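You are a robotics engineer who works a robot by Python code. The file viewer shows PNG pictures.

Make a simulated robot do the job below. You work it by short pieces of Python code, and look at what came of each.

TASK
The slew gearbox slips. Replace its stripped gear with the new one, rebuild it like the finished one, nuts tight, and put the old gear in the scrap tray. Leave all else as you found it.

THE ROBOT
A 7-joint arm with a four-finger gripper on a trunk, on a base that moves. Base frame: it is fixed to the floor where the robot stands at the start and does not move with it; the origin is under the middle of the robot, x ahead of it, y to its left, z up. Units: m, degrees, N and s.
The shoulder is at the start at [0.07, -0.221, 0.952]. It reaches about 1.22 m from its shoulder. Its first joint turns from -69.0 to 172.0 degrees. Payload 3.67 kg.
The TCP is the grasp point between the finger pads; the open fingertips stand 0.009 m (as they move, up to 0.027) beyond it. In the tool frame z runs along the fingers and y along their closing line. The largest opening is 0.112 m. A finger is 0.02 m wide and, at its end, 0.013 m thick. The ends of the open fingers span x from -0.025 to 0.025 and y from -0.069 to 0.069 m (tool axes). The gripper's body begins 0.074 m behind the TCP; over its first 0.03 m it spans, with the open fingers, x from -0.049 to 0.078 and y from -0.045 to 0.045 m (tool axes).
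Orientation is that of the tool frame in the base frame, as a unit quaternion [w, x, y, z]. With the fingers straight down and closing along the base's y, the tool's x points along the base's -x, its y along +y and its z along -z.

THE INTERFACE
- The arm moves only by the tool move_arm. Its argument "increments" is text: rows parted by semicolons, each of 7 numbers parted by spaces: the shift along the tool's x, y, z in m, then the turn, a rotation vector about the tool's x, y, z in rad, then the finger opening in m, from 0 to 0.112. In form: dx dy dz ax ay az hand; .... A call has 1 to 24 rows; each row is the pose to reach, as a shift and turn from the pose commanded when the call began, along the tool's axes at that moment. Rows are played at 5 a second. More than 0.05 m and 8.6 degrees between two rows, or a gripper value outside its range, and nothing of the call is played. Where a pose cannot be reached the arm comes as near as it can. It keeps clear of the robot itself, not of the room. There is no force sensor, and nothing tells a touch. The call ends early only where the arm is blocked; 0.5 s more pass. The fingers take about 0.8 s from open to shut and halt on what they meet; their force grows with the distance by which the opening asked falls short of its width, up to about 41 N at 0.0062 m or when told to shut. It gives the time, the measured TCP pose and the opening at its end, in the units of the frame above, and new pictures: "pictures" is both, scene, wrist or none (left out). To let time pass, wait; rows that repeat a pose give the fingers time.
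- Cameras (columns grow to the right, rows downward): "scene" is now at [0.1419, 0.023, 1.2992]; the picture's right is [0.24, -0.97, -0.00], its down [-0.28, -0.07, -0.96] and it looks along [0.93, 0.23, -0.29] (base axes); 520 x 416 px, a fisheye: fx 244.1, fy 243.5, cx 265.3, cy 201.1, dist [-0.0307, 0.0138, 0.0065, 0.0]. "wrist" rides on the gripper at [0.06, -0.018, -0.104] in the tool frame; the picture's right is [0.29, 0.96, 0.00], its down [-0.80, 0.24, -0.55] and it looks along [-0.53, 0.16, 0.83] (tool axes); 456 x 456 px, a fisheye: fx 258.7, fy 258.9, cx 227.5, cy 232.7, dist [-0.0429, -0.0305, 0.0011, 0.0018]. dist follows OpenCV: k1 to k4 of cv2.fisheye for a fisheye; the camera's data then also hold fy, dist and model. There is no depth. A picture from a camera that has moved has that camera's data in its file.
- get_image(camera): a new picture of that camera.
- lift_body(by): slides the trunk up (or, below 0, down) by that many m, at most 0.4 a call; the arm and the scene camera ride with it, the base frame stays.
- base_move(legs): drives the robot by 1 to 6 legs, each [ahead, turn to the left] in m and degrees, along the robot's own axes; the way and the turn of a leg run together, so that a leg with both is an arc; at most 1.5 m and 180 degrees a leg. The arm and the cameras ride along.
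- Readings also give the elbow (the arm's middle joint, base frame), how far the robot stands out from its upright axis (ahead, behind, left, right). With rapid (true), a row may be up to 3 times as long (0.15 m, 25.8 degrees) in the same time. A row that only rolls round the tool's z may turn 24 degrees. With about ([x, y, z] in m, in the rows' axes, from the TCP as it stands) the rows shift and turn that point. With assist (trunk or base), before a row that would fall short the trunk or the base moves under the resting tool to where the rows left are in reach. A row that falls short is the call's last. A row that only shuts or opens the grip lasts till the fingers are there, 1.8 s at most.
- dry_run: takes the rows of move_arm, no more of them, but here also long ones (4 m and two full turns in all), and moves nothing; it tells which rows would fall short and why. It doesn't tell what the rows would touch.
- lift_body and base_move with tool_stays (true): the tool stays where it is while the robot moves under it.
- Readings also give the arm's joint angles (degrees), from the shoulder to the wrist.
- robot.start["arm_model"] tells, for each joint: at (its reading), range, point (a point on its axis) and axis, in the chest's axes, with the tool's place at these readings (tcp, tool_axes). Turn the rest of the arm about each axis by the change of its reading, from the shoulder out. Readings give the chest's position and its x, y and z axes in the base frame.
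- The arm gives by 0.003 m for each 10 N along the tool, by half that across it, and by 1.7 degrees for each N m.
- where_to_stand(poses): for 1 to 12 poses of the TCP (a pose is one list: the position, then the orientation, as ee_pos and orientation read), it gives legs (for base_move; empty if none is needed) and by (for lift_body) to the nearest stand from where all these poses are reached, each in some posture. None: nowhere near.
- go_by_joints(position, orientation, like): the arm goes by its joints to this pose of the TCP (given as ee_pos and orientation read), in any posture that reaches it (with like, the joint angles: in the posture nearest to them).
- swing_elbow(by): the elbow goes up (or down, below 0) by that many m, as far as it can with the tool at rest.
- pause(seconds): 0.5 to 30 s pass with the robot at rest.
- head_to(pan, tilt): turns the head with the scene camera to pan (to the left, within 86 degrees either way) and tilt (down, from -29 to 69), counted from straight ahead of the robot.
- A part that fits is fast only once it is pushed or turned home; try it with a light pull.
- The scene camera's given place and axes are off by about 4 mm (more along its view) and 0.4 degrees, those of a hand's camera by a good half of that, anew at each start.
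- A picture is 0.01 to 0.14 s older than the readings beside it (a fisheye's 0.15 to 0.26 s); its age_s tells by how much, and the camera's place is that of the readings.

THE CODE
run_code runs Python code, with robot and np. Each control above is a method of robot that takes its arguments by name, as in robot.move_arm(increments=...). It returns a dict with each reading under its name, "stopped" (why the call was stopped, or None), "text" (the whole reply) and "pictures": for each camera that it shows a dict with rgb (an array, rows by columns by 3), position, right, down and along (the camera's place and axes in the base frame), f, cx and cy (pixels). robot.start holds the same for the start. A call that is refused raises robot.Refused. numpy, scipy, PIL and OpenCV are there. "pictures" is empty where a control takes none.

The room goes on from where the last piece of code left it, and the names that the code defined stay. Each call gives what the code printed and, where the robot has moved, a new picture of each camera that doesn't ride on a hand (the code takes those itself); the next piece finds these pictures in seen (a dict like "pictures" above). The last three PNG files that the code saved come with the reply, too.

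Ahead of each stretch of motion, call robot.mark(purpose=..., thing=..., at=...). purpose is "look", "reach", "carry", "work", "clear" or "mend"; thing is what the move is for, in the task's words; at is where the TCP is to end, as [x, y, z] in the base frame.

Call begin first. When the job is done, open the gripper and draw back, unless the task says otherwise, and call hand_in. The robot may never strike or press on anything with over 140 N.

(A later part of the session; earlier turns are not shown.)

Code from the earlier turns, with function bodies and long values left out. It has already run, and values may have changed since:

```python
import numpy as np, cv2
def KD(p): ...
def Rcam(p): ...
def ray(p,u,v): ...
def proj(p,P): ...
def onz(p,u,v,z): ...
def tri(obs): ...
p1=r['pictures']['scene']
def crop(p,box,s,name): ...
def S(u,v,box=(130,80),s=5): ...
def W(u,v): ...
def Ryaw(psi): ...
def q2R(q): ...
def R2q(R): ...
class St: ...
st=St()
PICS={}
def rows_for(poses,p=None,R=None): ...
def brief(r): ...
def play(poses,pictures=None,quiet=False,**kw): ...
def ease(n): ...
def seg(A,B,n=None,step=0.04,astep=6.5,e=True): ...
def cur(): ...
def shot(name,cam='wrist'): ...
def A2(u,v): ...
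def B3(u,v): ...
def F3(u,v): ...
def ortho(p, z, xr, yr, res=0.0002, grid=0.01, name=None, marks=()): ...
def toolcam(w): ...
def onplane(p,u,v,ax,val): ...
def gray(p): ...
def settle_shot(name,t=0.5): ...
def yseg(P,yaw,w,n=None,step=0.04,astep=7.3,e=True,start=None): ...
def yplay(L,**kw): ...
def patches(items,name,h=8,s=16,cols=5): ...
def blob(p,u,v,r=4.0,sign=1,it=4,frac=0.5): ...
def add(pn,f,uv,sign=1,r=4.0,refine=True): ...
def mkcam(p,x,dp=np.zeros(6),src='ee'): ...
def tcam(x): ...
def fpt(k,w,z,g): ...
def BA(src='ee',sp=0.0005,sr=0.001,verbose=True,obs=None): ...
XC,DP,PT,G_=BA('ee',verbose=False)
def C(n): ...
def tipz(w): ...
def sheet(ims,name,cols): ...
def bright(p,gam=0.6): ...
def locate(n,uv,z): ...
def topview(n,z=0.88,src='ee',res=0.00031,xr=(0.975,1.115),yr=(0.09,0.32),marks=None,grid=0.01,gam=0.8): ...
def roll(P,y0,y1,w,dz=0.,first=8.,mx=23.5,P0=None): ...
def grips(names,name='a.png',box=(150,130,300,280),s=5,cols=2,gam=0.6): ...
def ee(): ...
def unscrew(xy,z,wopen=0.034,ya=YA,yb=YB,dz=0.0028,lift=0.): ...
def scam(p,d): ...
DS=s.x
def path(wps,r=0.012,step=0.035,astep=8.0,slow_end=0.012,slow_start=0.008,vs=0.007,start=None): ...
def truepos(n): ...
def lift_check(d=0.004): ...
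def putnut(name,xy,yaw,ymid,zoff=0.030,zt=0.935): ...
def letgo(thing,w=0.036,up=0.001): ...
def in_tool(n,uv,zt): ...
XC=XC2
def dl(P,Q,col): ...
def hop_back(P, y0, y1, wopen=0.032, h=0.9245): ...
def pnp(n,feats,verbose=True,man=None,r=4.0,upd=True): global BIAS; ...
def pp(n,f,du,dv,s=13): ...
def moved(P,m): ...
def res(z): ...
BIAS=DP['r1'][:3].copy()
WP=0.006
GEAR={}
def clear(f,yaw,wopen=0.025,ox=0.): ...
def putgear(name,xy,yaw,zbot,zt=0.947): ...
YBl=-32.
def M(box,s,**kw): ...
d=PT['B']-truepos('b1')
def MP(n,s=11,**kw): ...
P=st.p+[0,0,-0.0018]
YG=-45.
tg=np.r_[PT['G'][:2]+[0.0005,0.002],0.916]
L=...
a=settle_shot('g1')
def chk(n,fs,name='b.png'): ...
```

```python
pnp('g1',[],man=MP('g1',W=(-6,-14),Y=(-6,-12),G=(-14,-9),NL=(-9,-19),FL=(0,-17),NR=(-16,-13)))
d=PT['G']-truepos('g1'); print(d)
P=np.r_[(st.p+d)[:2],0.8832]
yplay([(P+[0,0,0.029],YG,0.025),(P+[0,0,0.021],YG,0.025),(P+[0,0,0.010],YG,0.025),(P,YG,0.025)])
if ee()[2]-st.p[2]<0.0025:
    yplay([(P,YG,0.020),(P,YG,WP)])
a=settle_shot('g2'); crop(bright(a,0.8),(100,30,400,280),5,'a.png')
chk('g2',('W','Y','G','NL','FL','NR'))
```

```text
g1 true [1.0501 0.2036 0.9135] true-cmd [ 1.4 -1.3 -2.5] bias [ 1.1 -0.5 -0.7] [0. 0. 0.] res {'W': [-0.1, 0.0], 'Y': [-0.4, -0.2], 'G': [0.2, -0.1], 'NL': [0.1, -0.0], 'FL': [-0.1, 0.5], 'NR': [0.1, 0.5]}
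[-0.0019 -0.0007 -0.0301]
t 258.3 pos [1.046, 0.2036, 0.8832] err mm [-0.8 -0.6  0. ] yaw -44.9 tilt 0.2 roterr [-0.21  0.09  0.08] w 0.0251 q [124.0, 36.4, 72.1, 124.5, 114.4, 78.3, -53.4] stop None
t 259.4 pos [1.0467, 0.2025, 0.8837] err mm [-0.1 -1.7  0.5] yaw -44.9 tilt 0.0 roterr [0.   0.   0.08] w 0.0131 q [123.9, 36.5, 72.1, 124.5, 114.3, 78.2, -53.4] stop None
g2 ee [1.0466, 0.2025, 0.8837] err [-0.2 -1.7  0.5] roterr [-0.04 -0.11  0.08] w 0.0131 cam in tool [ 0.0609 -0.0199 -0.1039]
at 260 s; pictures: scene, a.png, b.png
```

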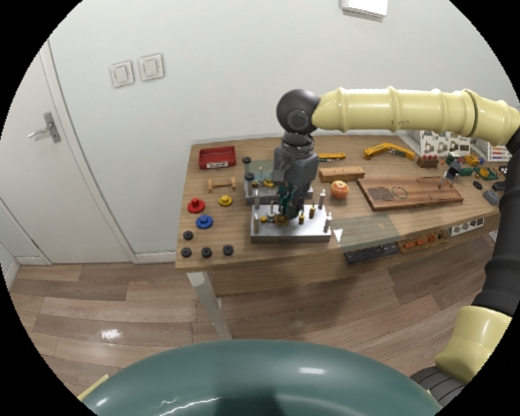

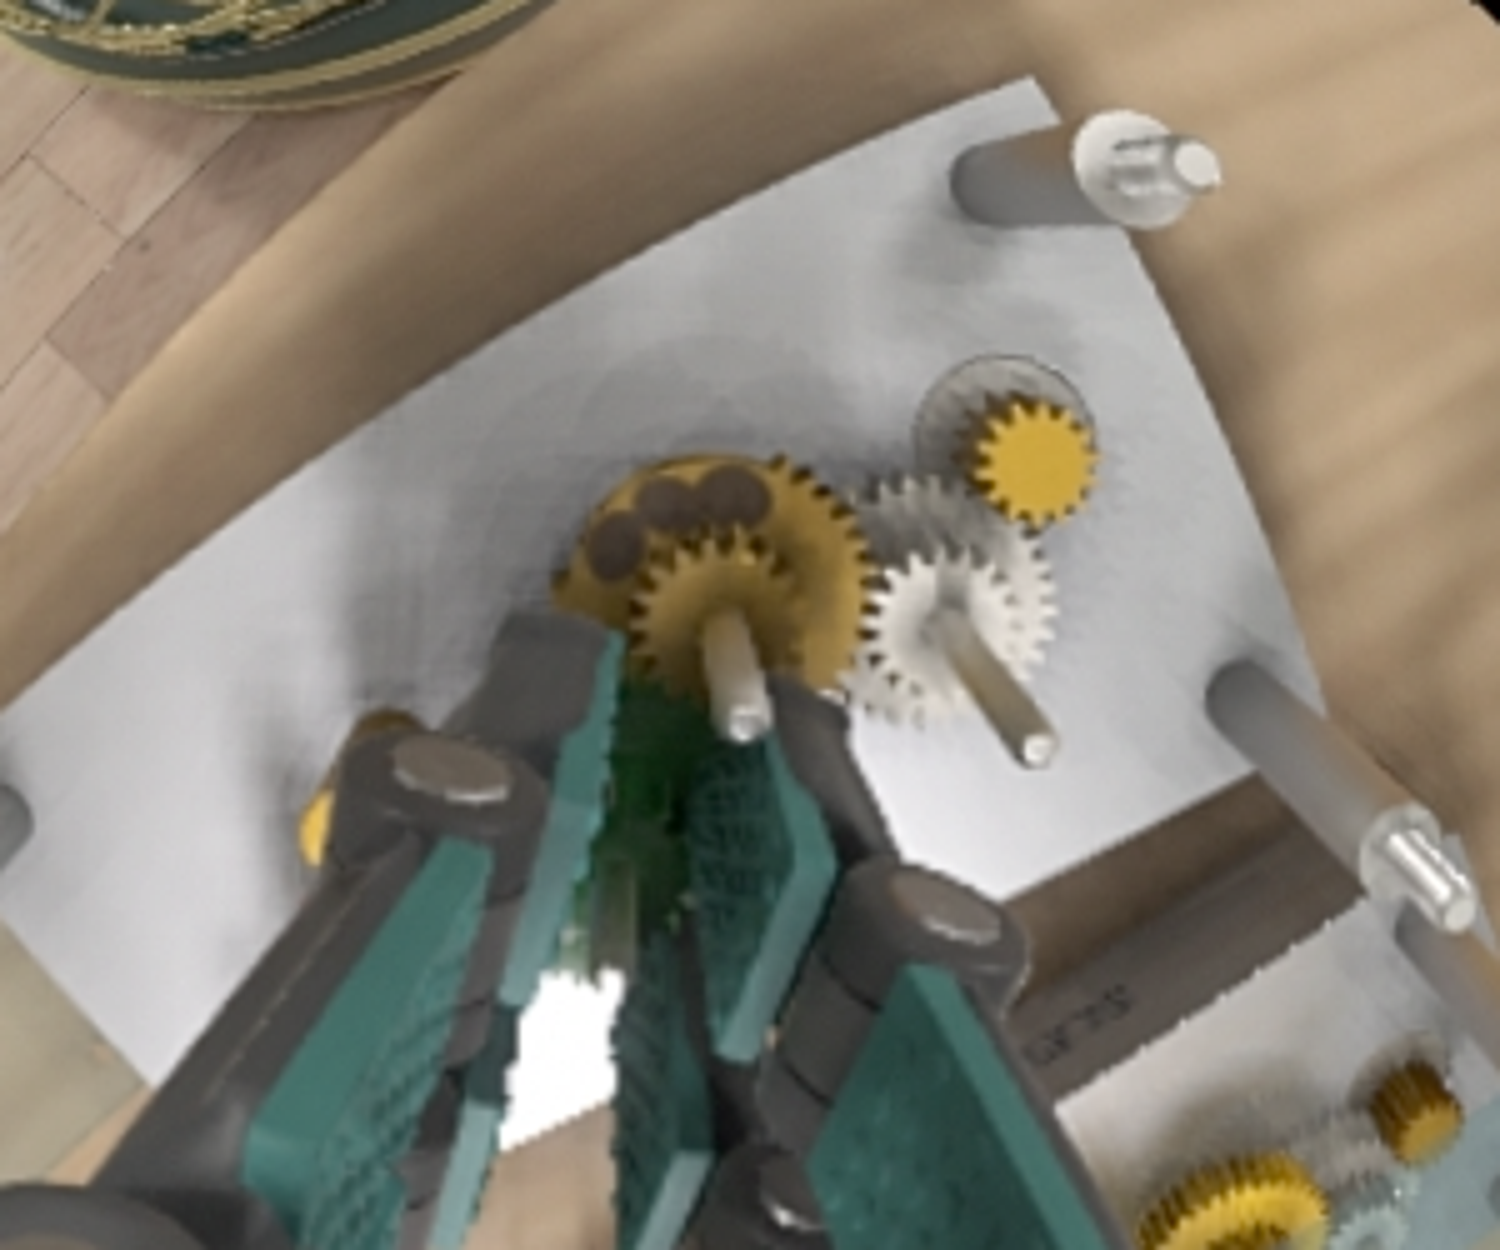

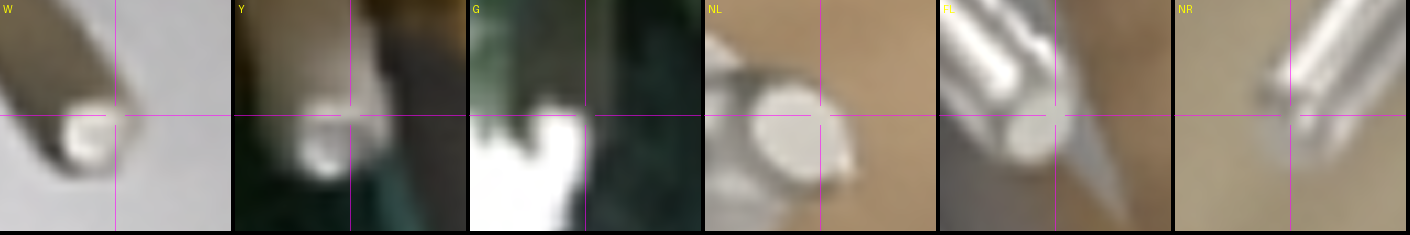

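```python
pnp('g2',[],man=MP('g2',W=(-21,18),Y=(-19,20),G=(-24,20),NL=(-19,17),FL=(-17,15),NR=(-8,16)))
GEAR['G']=dict(cmd=st.p.copy(),yaw=YG,true=truepos('g2'),pic='g2')
robot.mark(purpose='work',thing='green gear',at=list(P+[0,0,0.045]))
yplay([(P+[0,0,h],YG,WP) for h in(0.003,0.009,0.017,0.026,0.036,0.045)])
b=settle_shot('g3'); crop(bright(b,0.8),(130,50,350,250),6,'a.png')
if st.p[2]-ee()[2]<0.004:
    putgear('G',(1.02,0.368),-45,0.8465)
    a=settle_shot('g4'); GEAR['G']['down_ee']=ee(); crop(bright(a,0.8),(0,0,456,400),3,'b.png')
```

```text
g2 true [1.0473 0.2032 0.8829] true-cmd [ 0.5 -1.  -0.3] bias [ 0.7  0.7 -0.8] [ 0.03 -0.01  0.  ] res {'W': [0.0, 0.1], 'Y': [-0.2, 0.1], 'G': [0.5, -0.2], 'NL': [-0.0, -0.2], 'FL': [0.0, 0.1], 'NR': [0.1, -0.1]}
t 261.6 pos [1.0462, 0.2015, 0.9296] err mm [-0.6 -2.7  1.4] yaw -44.9 tilt 0.1 roterr [-0.11  0.04  0.08] w 0.0131 q [126.7, 36.8, 74.2, 122.7, 118.5, 81.3, -55.1] stop None
g3 ee [1.046, 0.2017, 0.9298] err [-0.8 -2.5  1.6] roterr [-0.11  0.04  0.08] w 0.0131 cam in tool [ 0.0612 -0.0208 -0.104 ]
12
t 264.9 pos [1.021, 0.3702, 0.8346] err mm [ 1.   2.2 -1.1] yaw -44.9 tilt 0.2 roterr [-0.21  0.09  0.08] w 0.0131 q [121.1, 16.0, 72.6, 117.8, 114.1, 70.3, -41.7] stop None
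g4 ee [1.021, 0.3701, 0.8346] err [ 1.   2.1 -1.1] roterr [-0.11  0.04  0.08] w 0.0131 cam in tool [ 0.0596 -0.02   -0.1049]
at 265 s; pictures: scene, a.png, b.png
```

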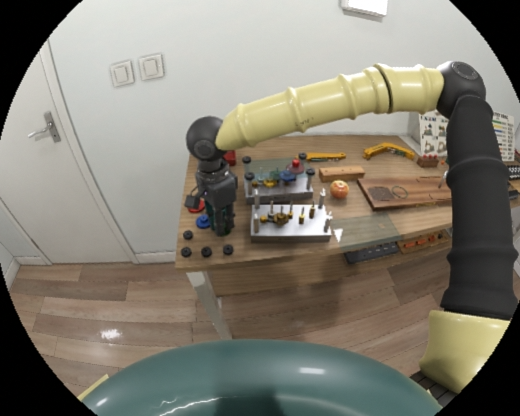

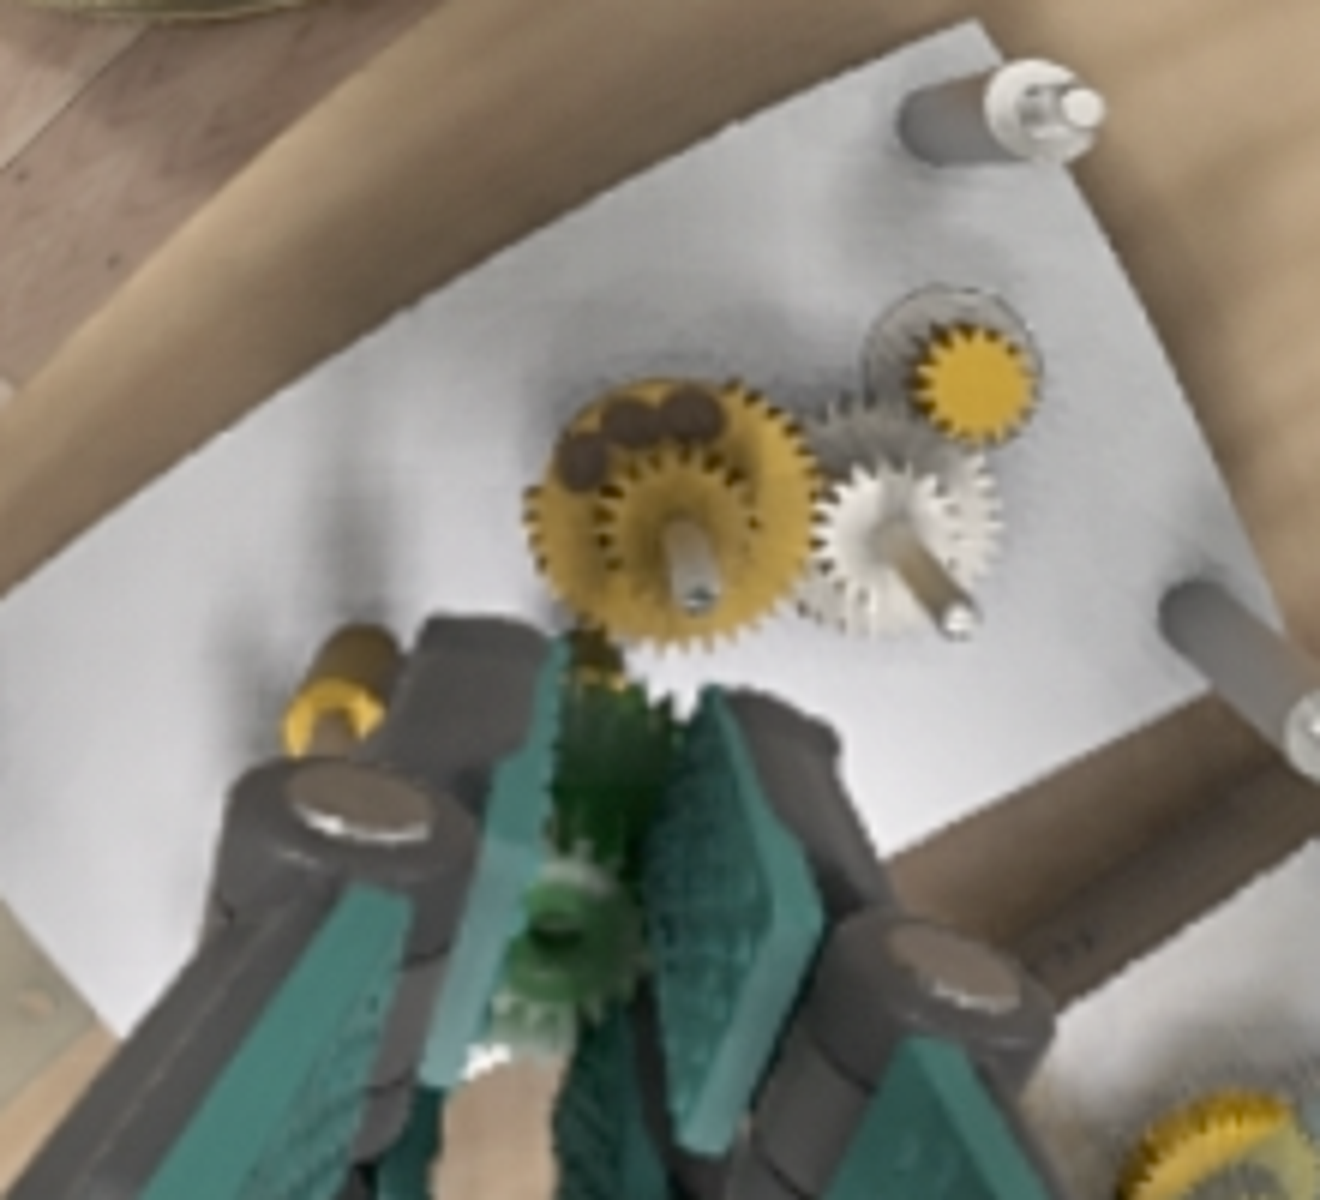

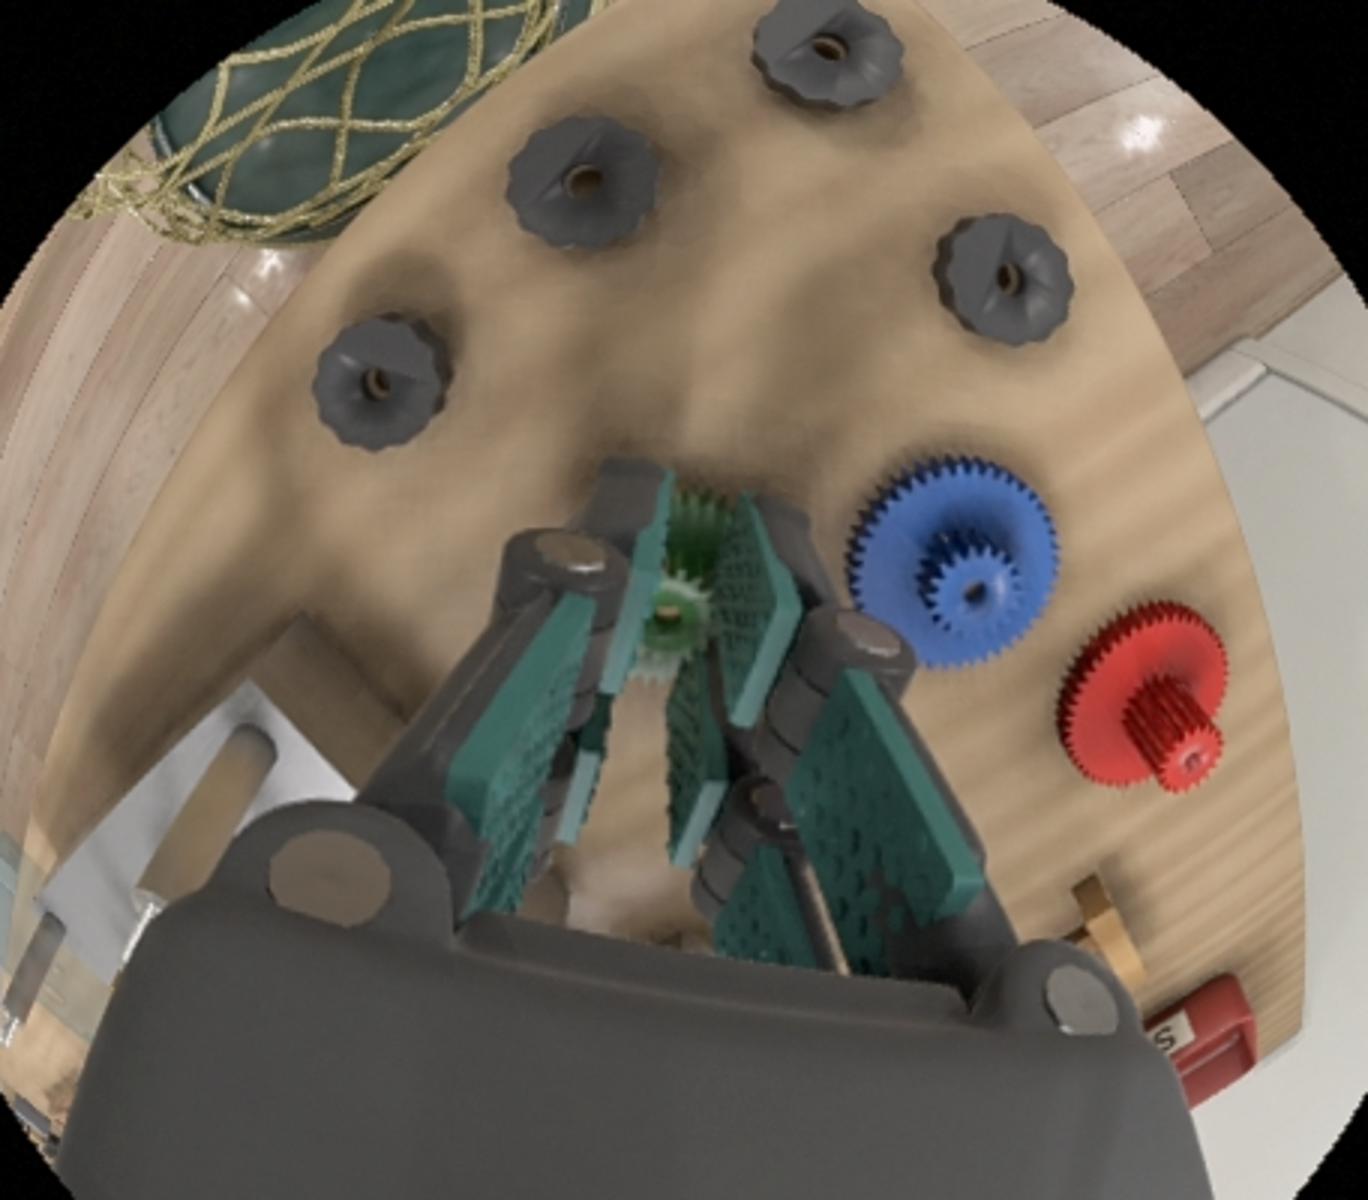

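```python
P=st.p+[0,0,-0.0012]
yplay([(P,st.yaw,WP),(P,st.yaw,WP)]); GEAR['G'].update(down=P.copy(),down_ee=ee())
robot.mark(purpose='clear',thing='green gear',at=list(st.p+[0,0,0.05]))
yplay([(P,st.yaw,0.022),(P,st.yaw,0.029)],quiet=True)
YY=4.; ox=-0.017
print(clear('Y',YY,0.029,ox))
TY=PT['Y']-Ryaw(YY)@np.array([ox,0,0])
tg=np.r_[TY[:2]+[0.0,0.001],0.917]
robot.mark(purpose='reach',thing='stripped gear',at=list(np.r_[tg[:2],0.873]))
L=path([(np.r_[st.p[:2],0.943],st.yaw,0.029),(tg+[0,0,0.022],YY,0.029),(tg,YY,0.029)],r=[0.03,0.012],slow_start=0.015,slow_end=0.002)
print(len(L)); yplay(L)
a=settle_shot('y1'); crop(bright(a,0.8),(60,30,400,300),4,'a.png')
chk('y1',('W','Y','G','B','NL','FL','NR','FR','Rpin'))
```

```text
t 265.8 pos [1.021, 0.3701, 0.8346] err mm [1.  2.1 0.1] yaw -44.9 tilt 0.1 roterr [-0.11  0.04  0.08] w 0.0131 q [121.1, 16.0, 72.6, 117.9, 114.1, 70.2, -41.7] stop None
0.005817674069074056
14
t 270.1 pos [1.0125, 0.2247, 0.9186] err mm [-0.6 -0.8  1.6] yaw 3.8 tilt 0.3 roterr [ 0.11  0.23 -0.22] w 0.0288 q [119.6, 35.8, 82.9, 125.9, 115.7, 84.9, -96.1] stop None
y1 ee [1.0125, 0.2247, 0.9187] err [-0.6 -0.8  1.7] roterr [ 0.11  0.23 -0.22] w 0.0288 cam in tool [ 0.0628 -0.0191 -0.1027]
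at 271 s; pictures: scene, a.png, b.png
```

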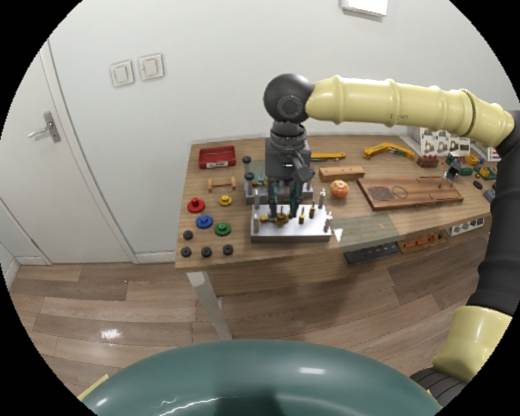

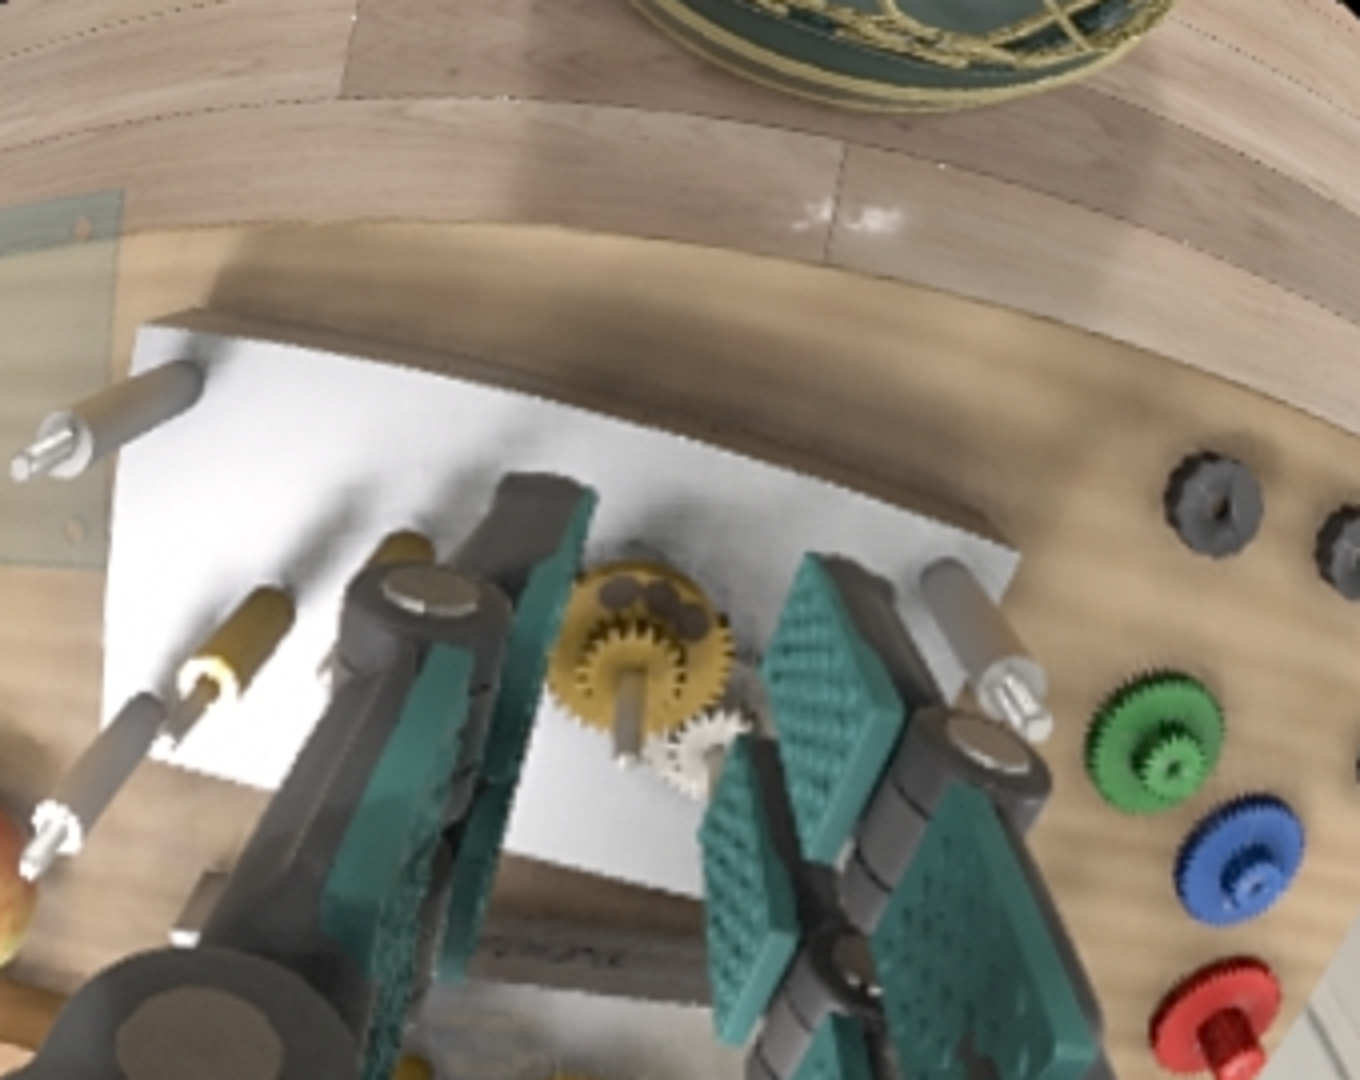

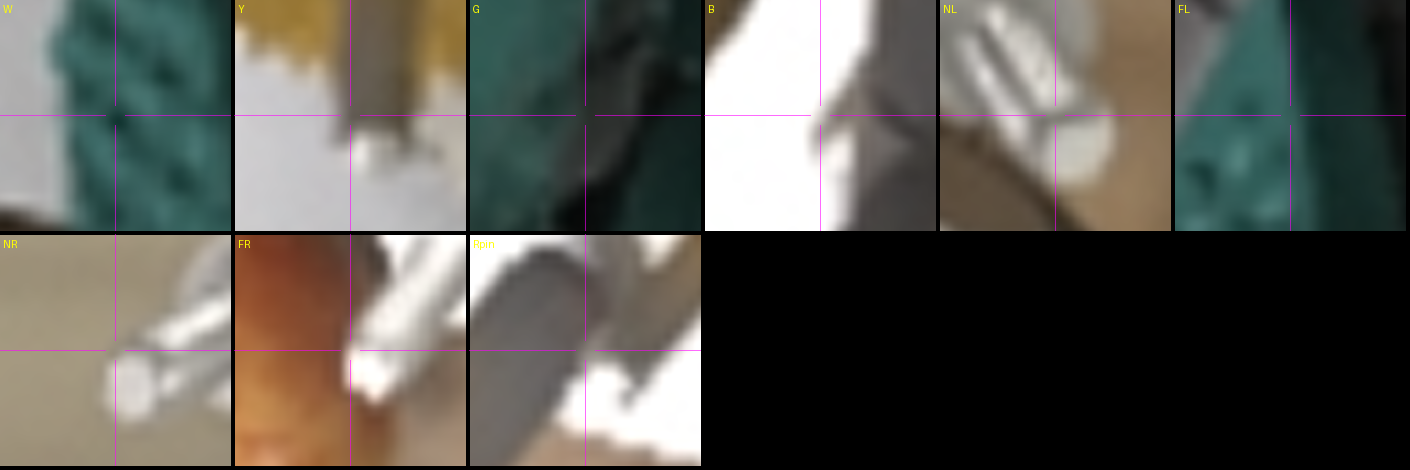

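```python
pnp('y1',[],man=MP('y1',Y=(22,33),NL=(23,35),NR=(17,38),FR=(18,24)))
d=TY-truepos('y1'); print(d)
P=np.r_[(st.p+d)[:2],0.8738]
yplay([(P+[0,0,0.039],YY,0.029),(P+[0,0,0.029],YY,0.029),(P+[0,0,0.018],YY,0.029),(P+[0,0,0.008],YY,0.029),(P,YY,0.029)])
if ee()[2]-st.p[2]<0.003:
    yplay([(P,YY,0.024),(P,YY,0.010)])
a=settle_shot('y2')
robot.mark(purpose='work',thing='stripped gear',at=list(P+[0,0,0.055]))
yplay([(P+[0,0,h],YY,0.010) for h in(0.003,0.008)])
b=settle_shot('y3'); grips(['y2','y3'],box=(130,120,330,300),s=4,gam=0.8)
```

```text
y1 true [1.0119 0.2235 0.9173] true-cmd [-1.2 -2.   0.3] bias [-0.6 -1.2 -1.4] [-0.01 -0.01  0.01] res {'Y': [0.1, -0.0], 'NL': [-0.4, -0.0], 'NR': [-0.0, -0.8], 'FR': [0.0, 0.2]}
[ 0.0012  0.001  -0.0338]
t 272.0 pos [1.0141, 0.225, 0.8755] err mm [-0.2 -1.5  1.7] yaw 3.8 tilt 0.2 roterr [ 0.11  0.12 -0.22] w 0.0288 q [117.2, 35.4, 80.3, 127.5, 111.6, 82.1, -94.8] stop None
t 272.9 pos [1.0143, 0.2251, 0.875] err mm [ 0.  -1.4  1.2] yaw 3.8 tilt 0.4 roterr [ 0.35 -0.1  -0.22] w 0.017 q [117.2, 35.7, 80.3, 127.6, 111.3, 81.8, -94.8] stop None
y2 ee [1.0143, 0.2251, 0.875] err [ 0.  -1.4  1.2] roterr [ 0.23 -0.11 -0.22] w 0.017 cam in tool [ 0.0624 -0.0196 -0.1012]
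t 274.1 pos [1.0135, 0.2252, 0.8814] err mm [-0.8 -1.3 -0.4] yaw 3.8 tilt 0.2 roterr [ 0.23  0.01 -0.22] w 0.017 q [117.6, 35.6, 80.7, 127.3, 112.2, 82.3, -95.1] stop None
y3 ee [1.0136, 0.2252, 0.8814] err [-0.7 -1.3 -0.4] roterr [ 0.23 -0.11 -0.22] w 0.017 cam in tool [ 0.0606 -0.0197 -0.1042]
at 275 s; pictures: scene, a.png
```

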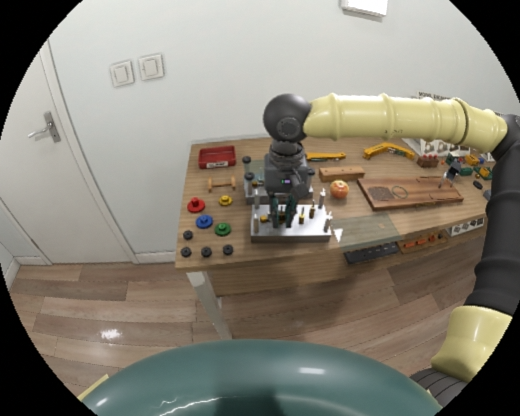

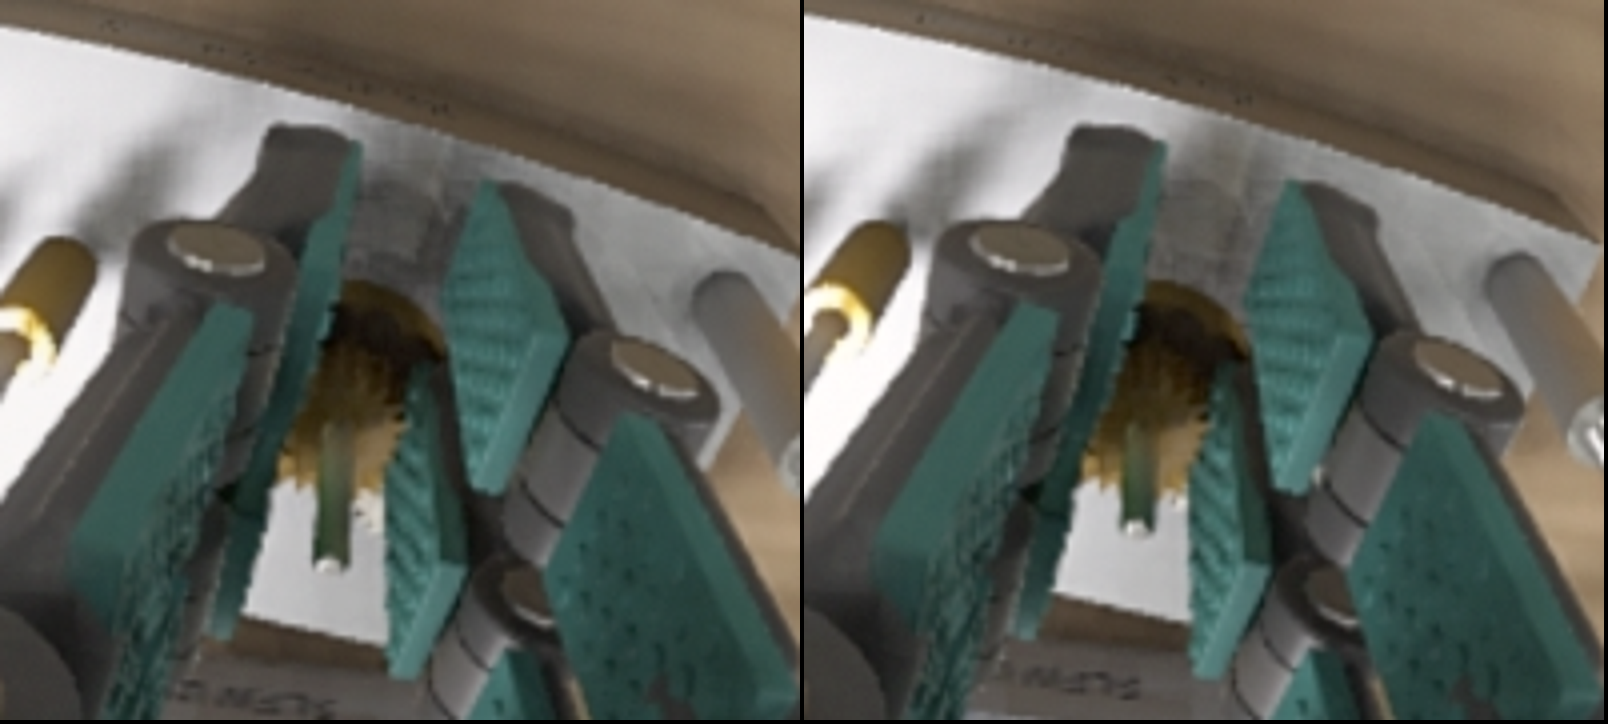

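```python
yplay([(P+[0,0,h],YY,0.010) for h in(0.014,0.024,0.036,0.048,0.060)])
ims=[ortho(c,0.822,(1.24,1.44),(0.34,0.56),0.00042,grid=0.02) for c in(scam(p1,DS),C('w1'),C('w2'),C('n2a'),C('n1g1'),mkcam(PICS['g4'],XC))]
sheet(ims,'a.png',3)
b=settle_shot('y4'); crop(bright(b,0.8),(60,30,400,300),4,'b.png')
```

```text
t 276.1 pos [1.0127, 0.2235, 0.9327] err mm [-1.6 -3.  -1.1] yaw 3.8 tilt 0.3 roterr [ 0.23 -0.11 -0.22] w 0.017 q [120.2, 36.0, 83.8, 125.3, 116.6, 85.7, -96.5] stop None
y4 ee [1.0126, 0.2234, 0.9326] err [-1.7 -3.1 -1.2] roterr [ 0.23 -0.11 -0.22] w 0.017 cam in tool [ 0.0599 -0.0196 -0.1047]
at 277 s; pictures: scene, a.png, b.png
```

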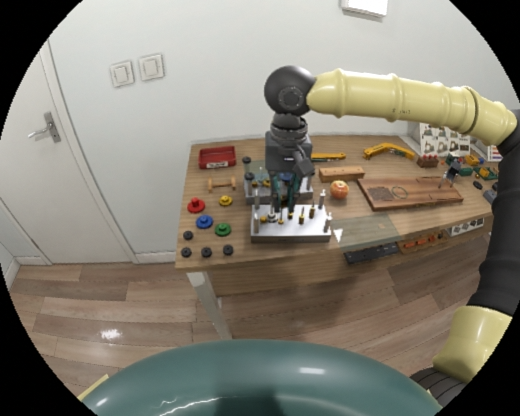

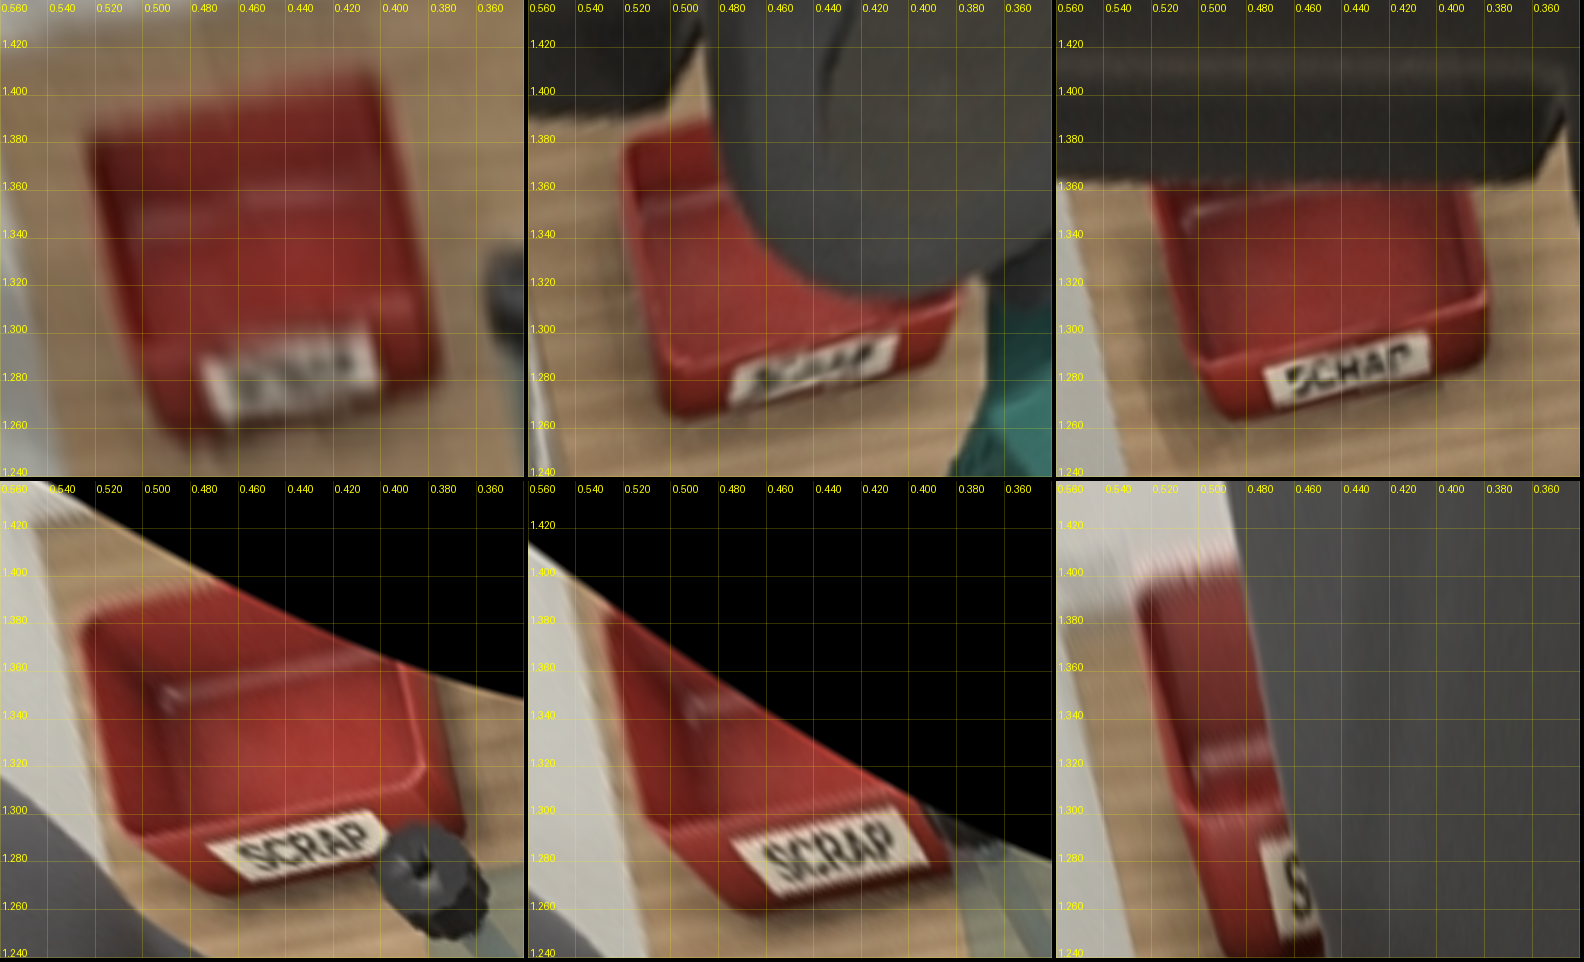

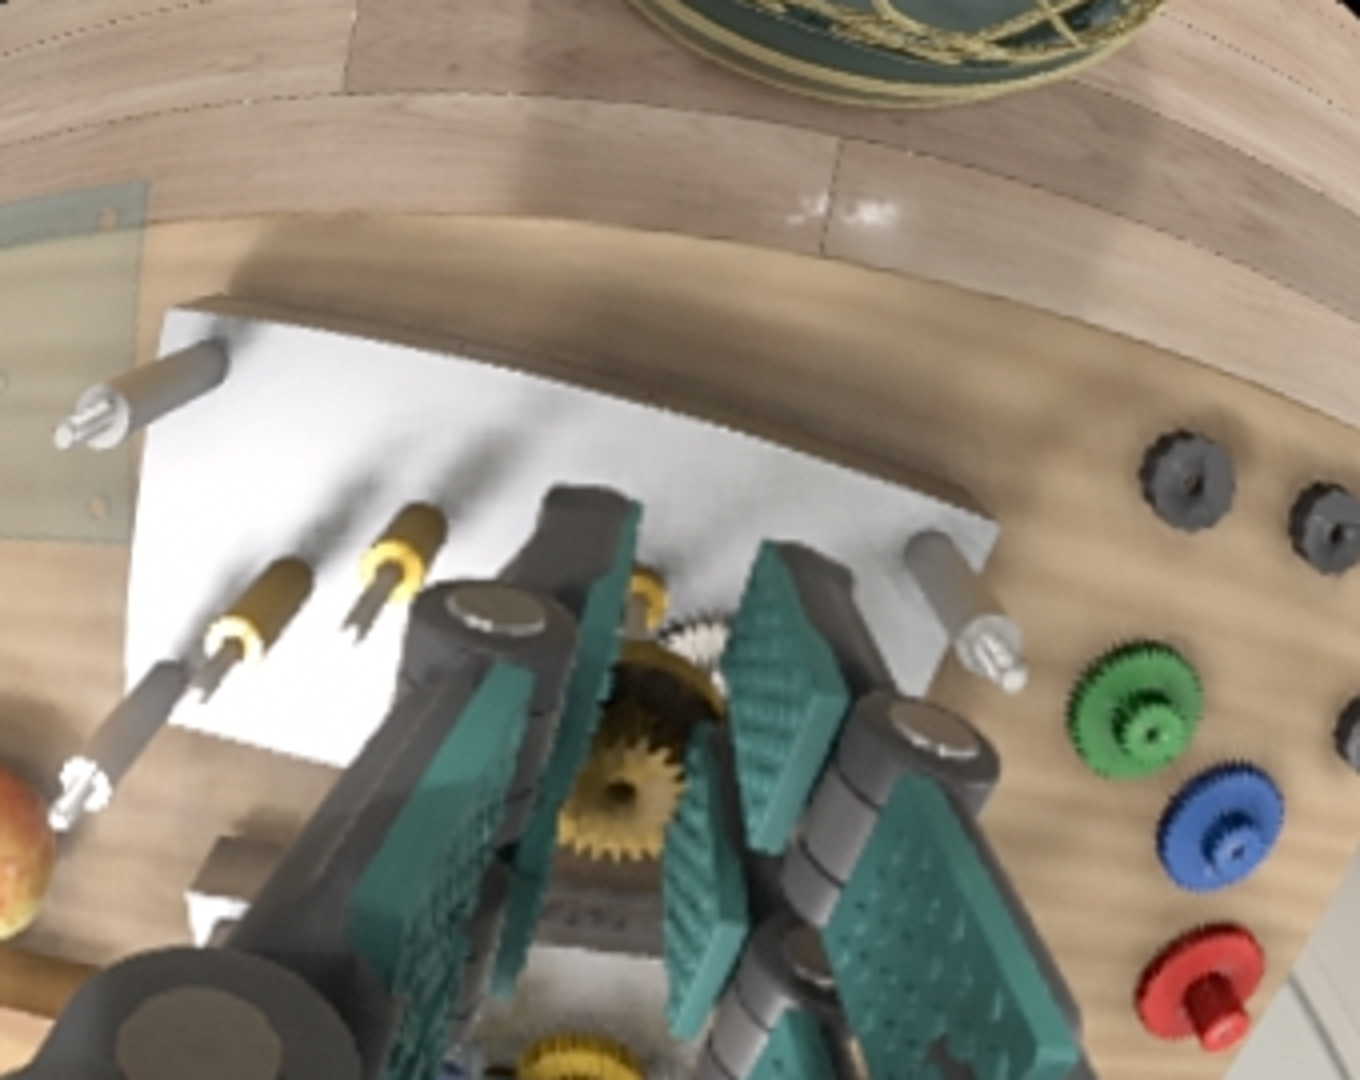

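```python
tg=np.array([1.337,0.452,0.8415])
robot.mark(purpose='carry',thing='old gear',at=list(tg))
L=path([(np.r_[st.p[:2],0.955],st.yaw,0.010),(np.r_[tg[:2],0.955],11,0.010),(tg,11,0.010)],r=[0.012,0.04],step=0.04,slow_start=0.001,slow_end=0.006,vs=0.008)
print(len(L)); yplay(L)
a=settle_shot('y5'); crop(bright(a,0.8),(0,0,456,400),3,'a.png')
```

```text
16
t 280.1 pos [1.3374, 0.4517, 0.8392] err mm [ 0.4 -0.3 -2.3] yaw 10.9 tilt 0.3 roterr [ 0.21  0.25 -0.1 ] w 0.017 q [104.8, 1.4, 78.5, 64.3, 108.3, 86.6, -129.5] stop None
y5 ee [1.3373, 0.4515, 0.8396] err [ 0.3 -0.5 -1.9] roterr [ 0.21  0.25 -0.1 ] w 0.017 cam in tool [ 0.062  -0.02   -0.1055]
at 281 s; pictures: scene, a.png
```

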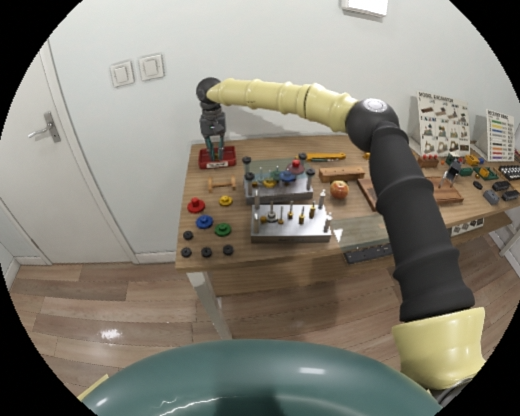

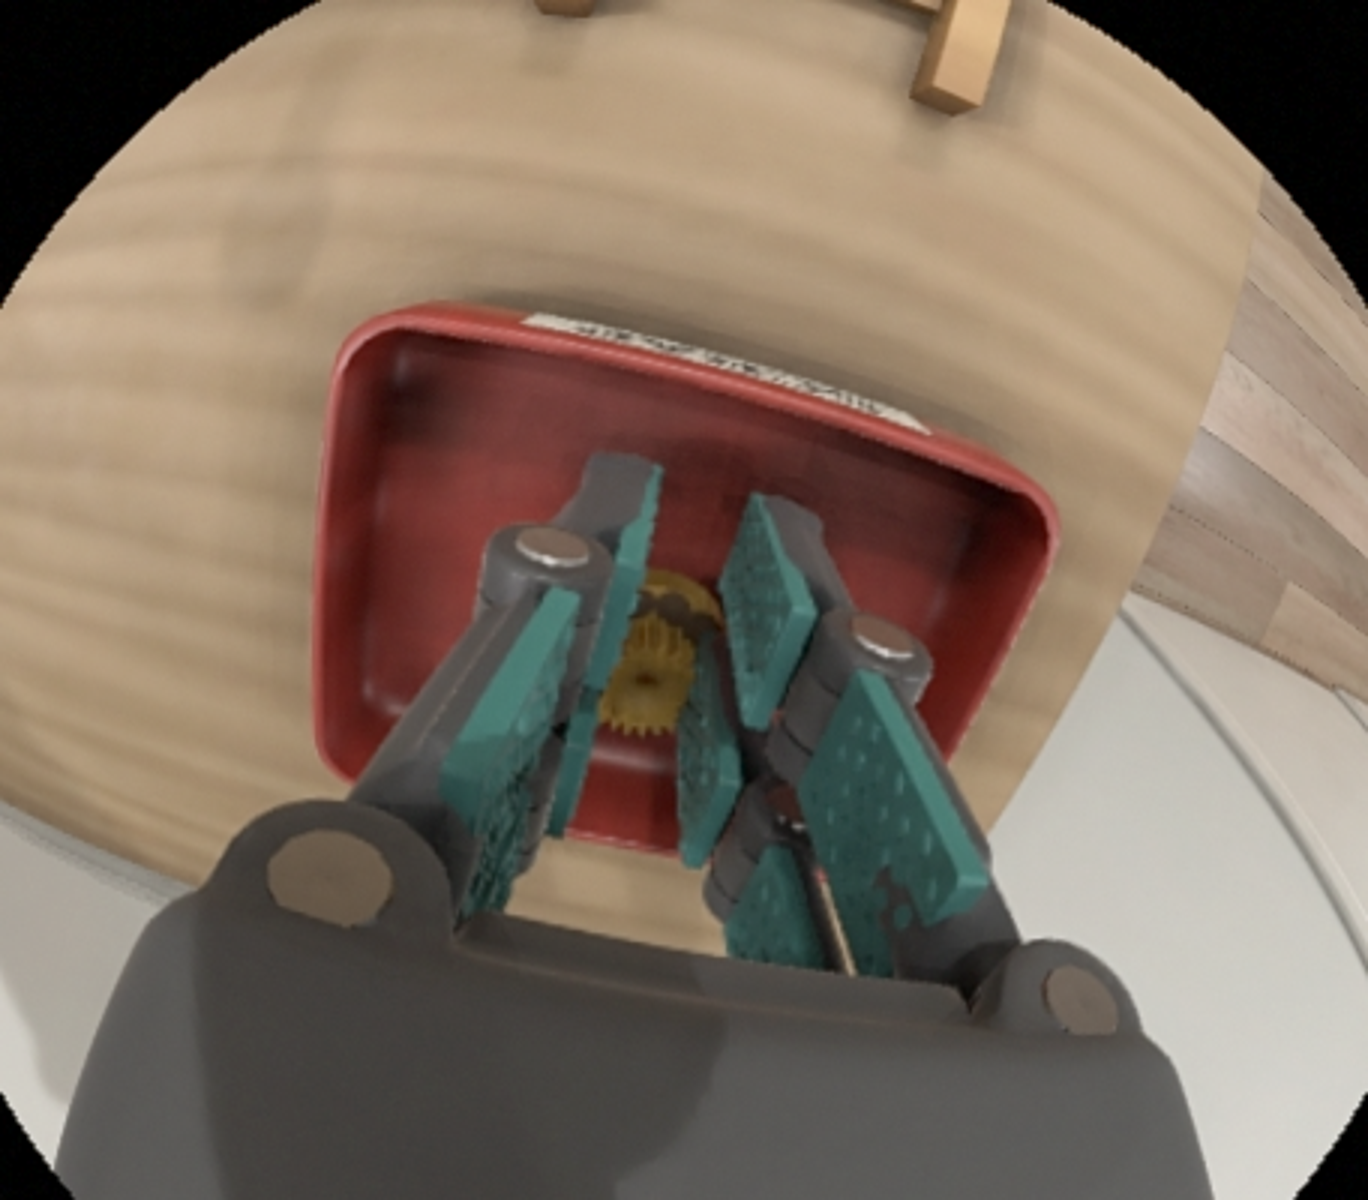

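```python
robot.mark(purpose='clear',thing='old gear',at=list(st.p+[0,0,0.06]))
P=st.p+[0,0,-0.001]
yplay([(P,st.yaw,0.010),(P,st.yaw,0.024),(P,st.yaw,0.031)],quiet=True)
YN=-45.
tg=np.r_[PT['new'][:2]+[0,0.0008],0.862]
robot.mark(purpose='reach',thing='new gear',at=list(np.r_[tg[:2],0.836]))
L=path([(np.r_[st.p[:2],0.915],st.yaw,0.031),(np.r_[tg[:2]+[0.005,0.012],0.91],YN+3,0.031),(tg,YN,0.031)],r=[0.035,0.03],slow_start=0.01,slow_end=0.002)
print(len(L)); yplay(L)
a=settle_shot('nw1'); crop(bright(a,0.8),(0,0,456,400),3,'a.png')
uv=blob(a,*proj(mkcam(a,XC),PT['new']+[0,0,0.002]),sign=-1); print(uv)
c=mkcam(a,XC); Pn=onz(c,*uv,0.817); print(Pn)
sheet([ortho(bright(c,0.9),z,(Pn[0]-0.025,Pn[0]+0.025),(Pn[1]-0.025,Pn[1]+0.025),0.00007,grid=0,marks=[(Pn[0],Pn[1],R_)]) for z,R_ in((0.8175,0.010),(0.8065,0.019))],'b.png',2)
```

```text
13
t 284.8 pos [1.1268, 0.3821, 0.8624] err mm [0.  0.3 0.4] yaw -45.0 tilt 0.4 roterr [ 0.03  0.36 -0.03] w 0.0311 q [116.9, 15.3, 74.5, 103.5, 114.2, 77.2, -52.8] stop None
nw1 ee [1.1269, 0.3818, 0.862] err [ 0.1 -0.   0. ] roterr [ 0.03  0.36 -0.03] w 0.0311 cam in tool [ 0.0598 -0.0205 -0.103 ]
(np.float64(221.36649664927552), np.float64(184.90148941670947))
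[1.1251 0.3813 0.817 ]
at 285 s; pictures: scene, a.png, b.png
```

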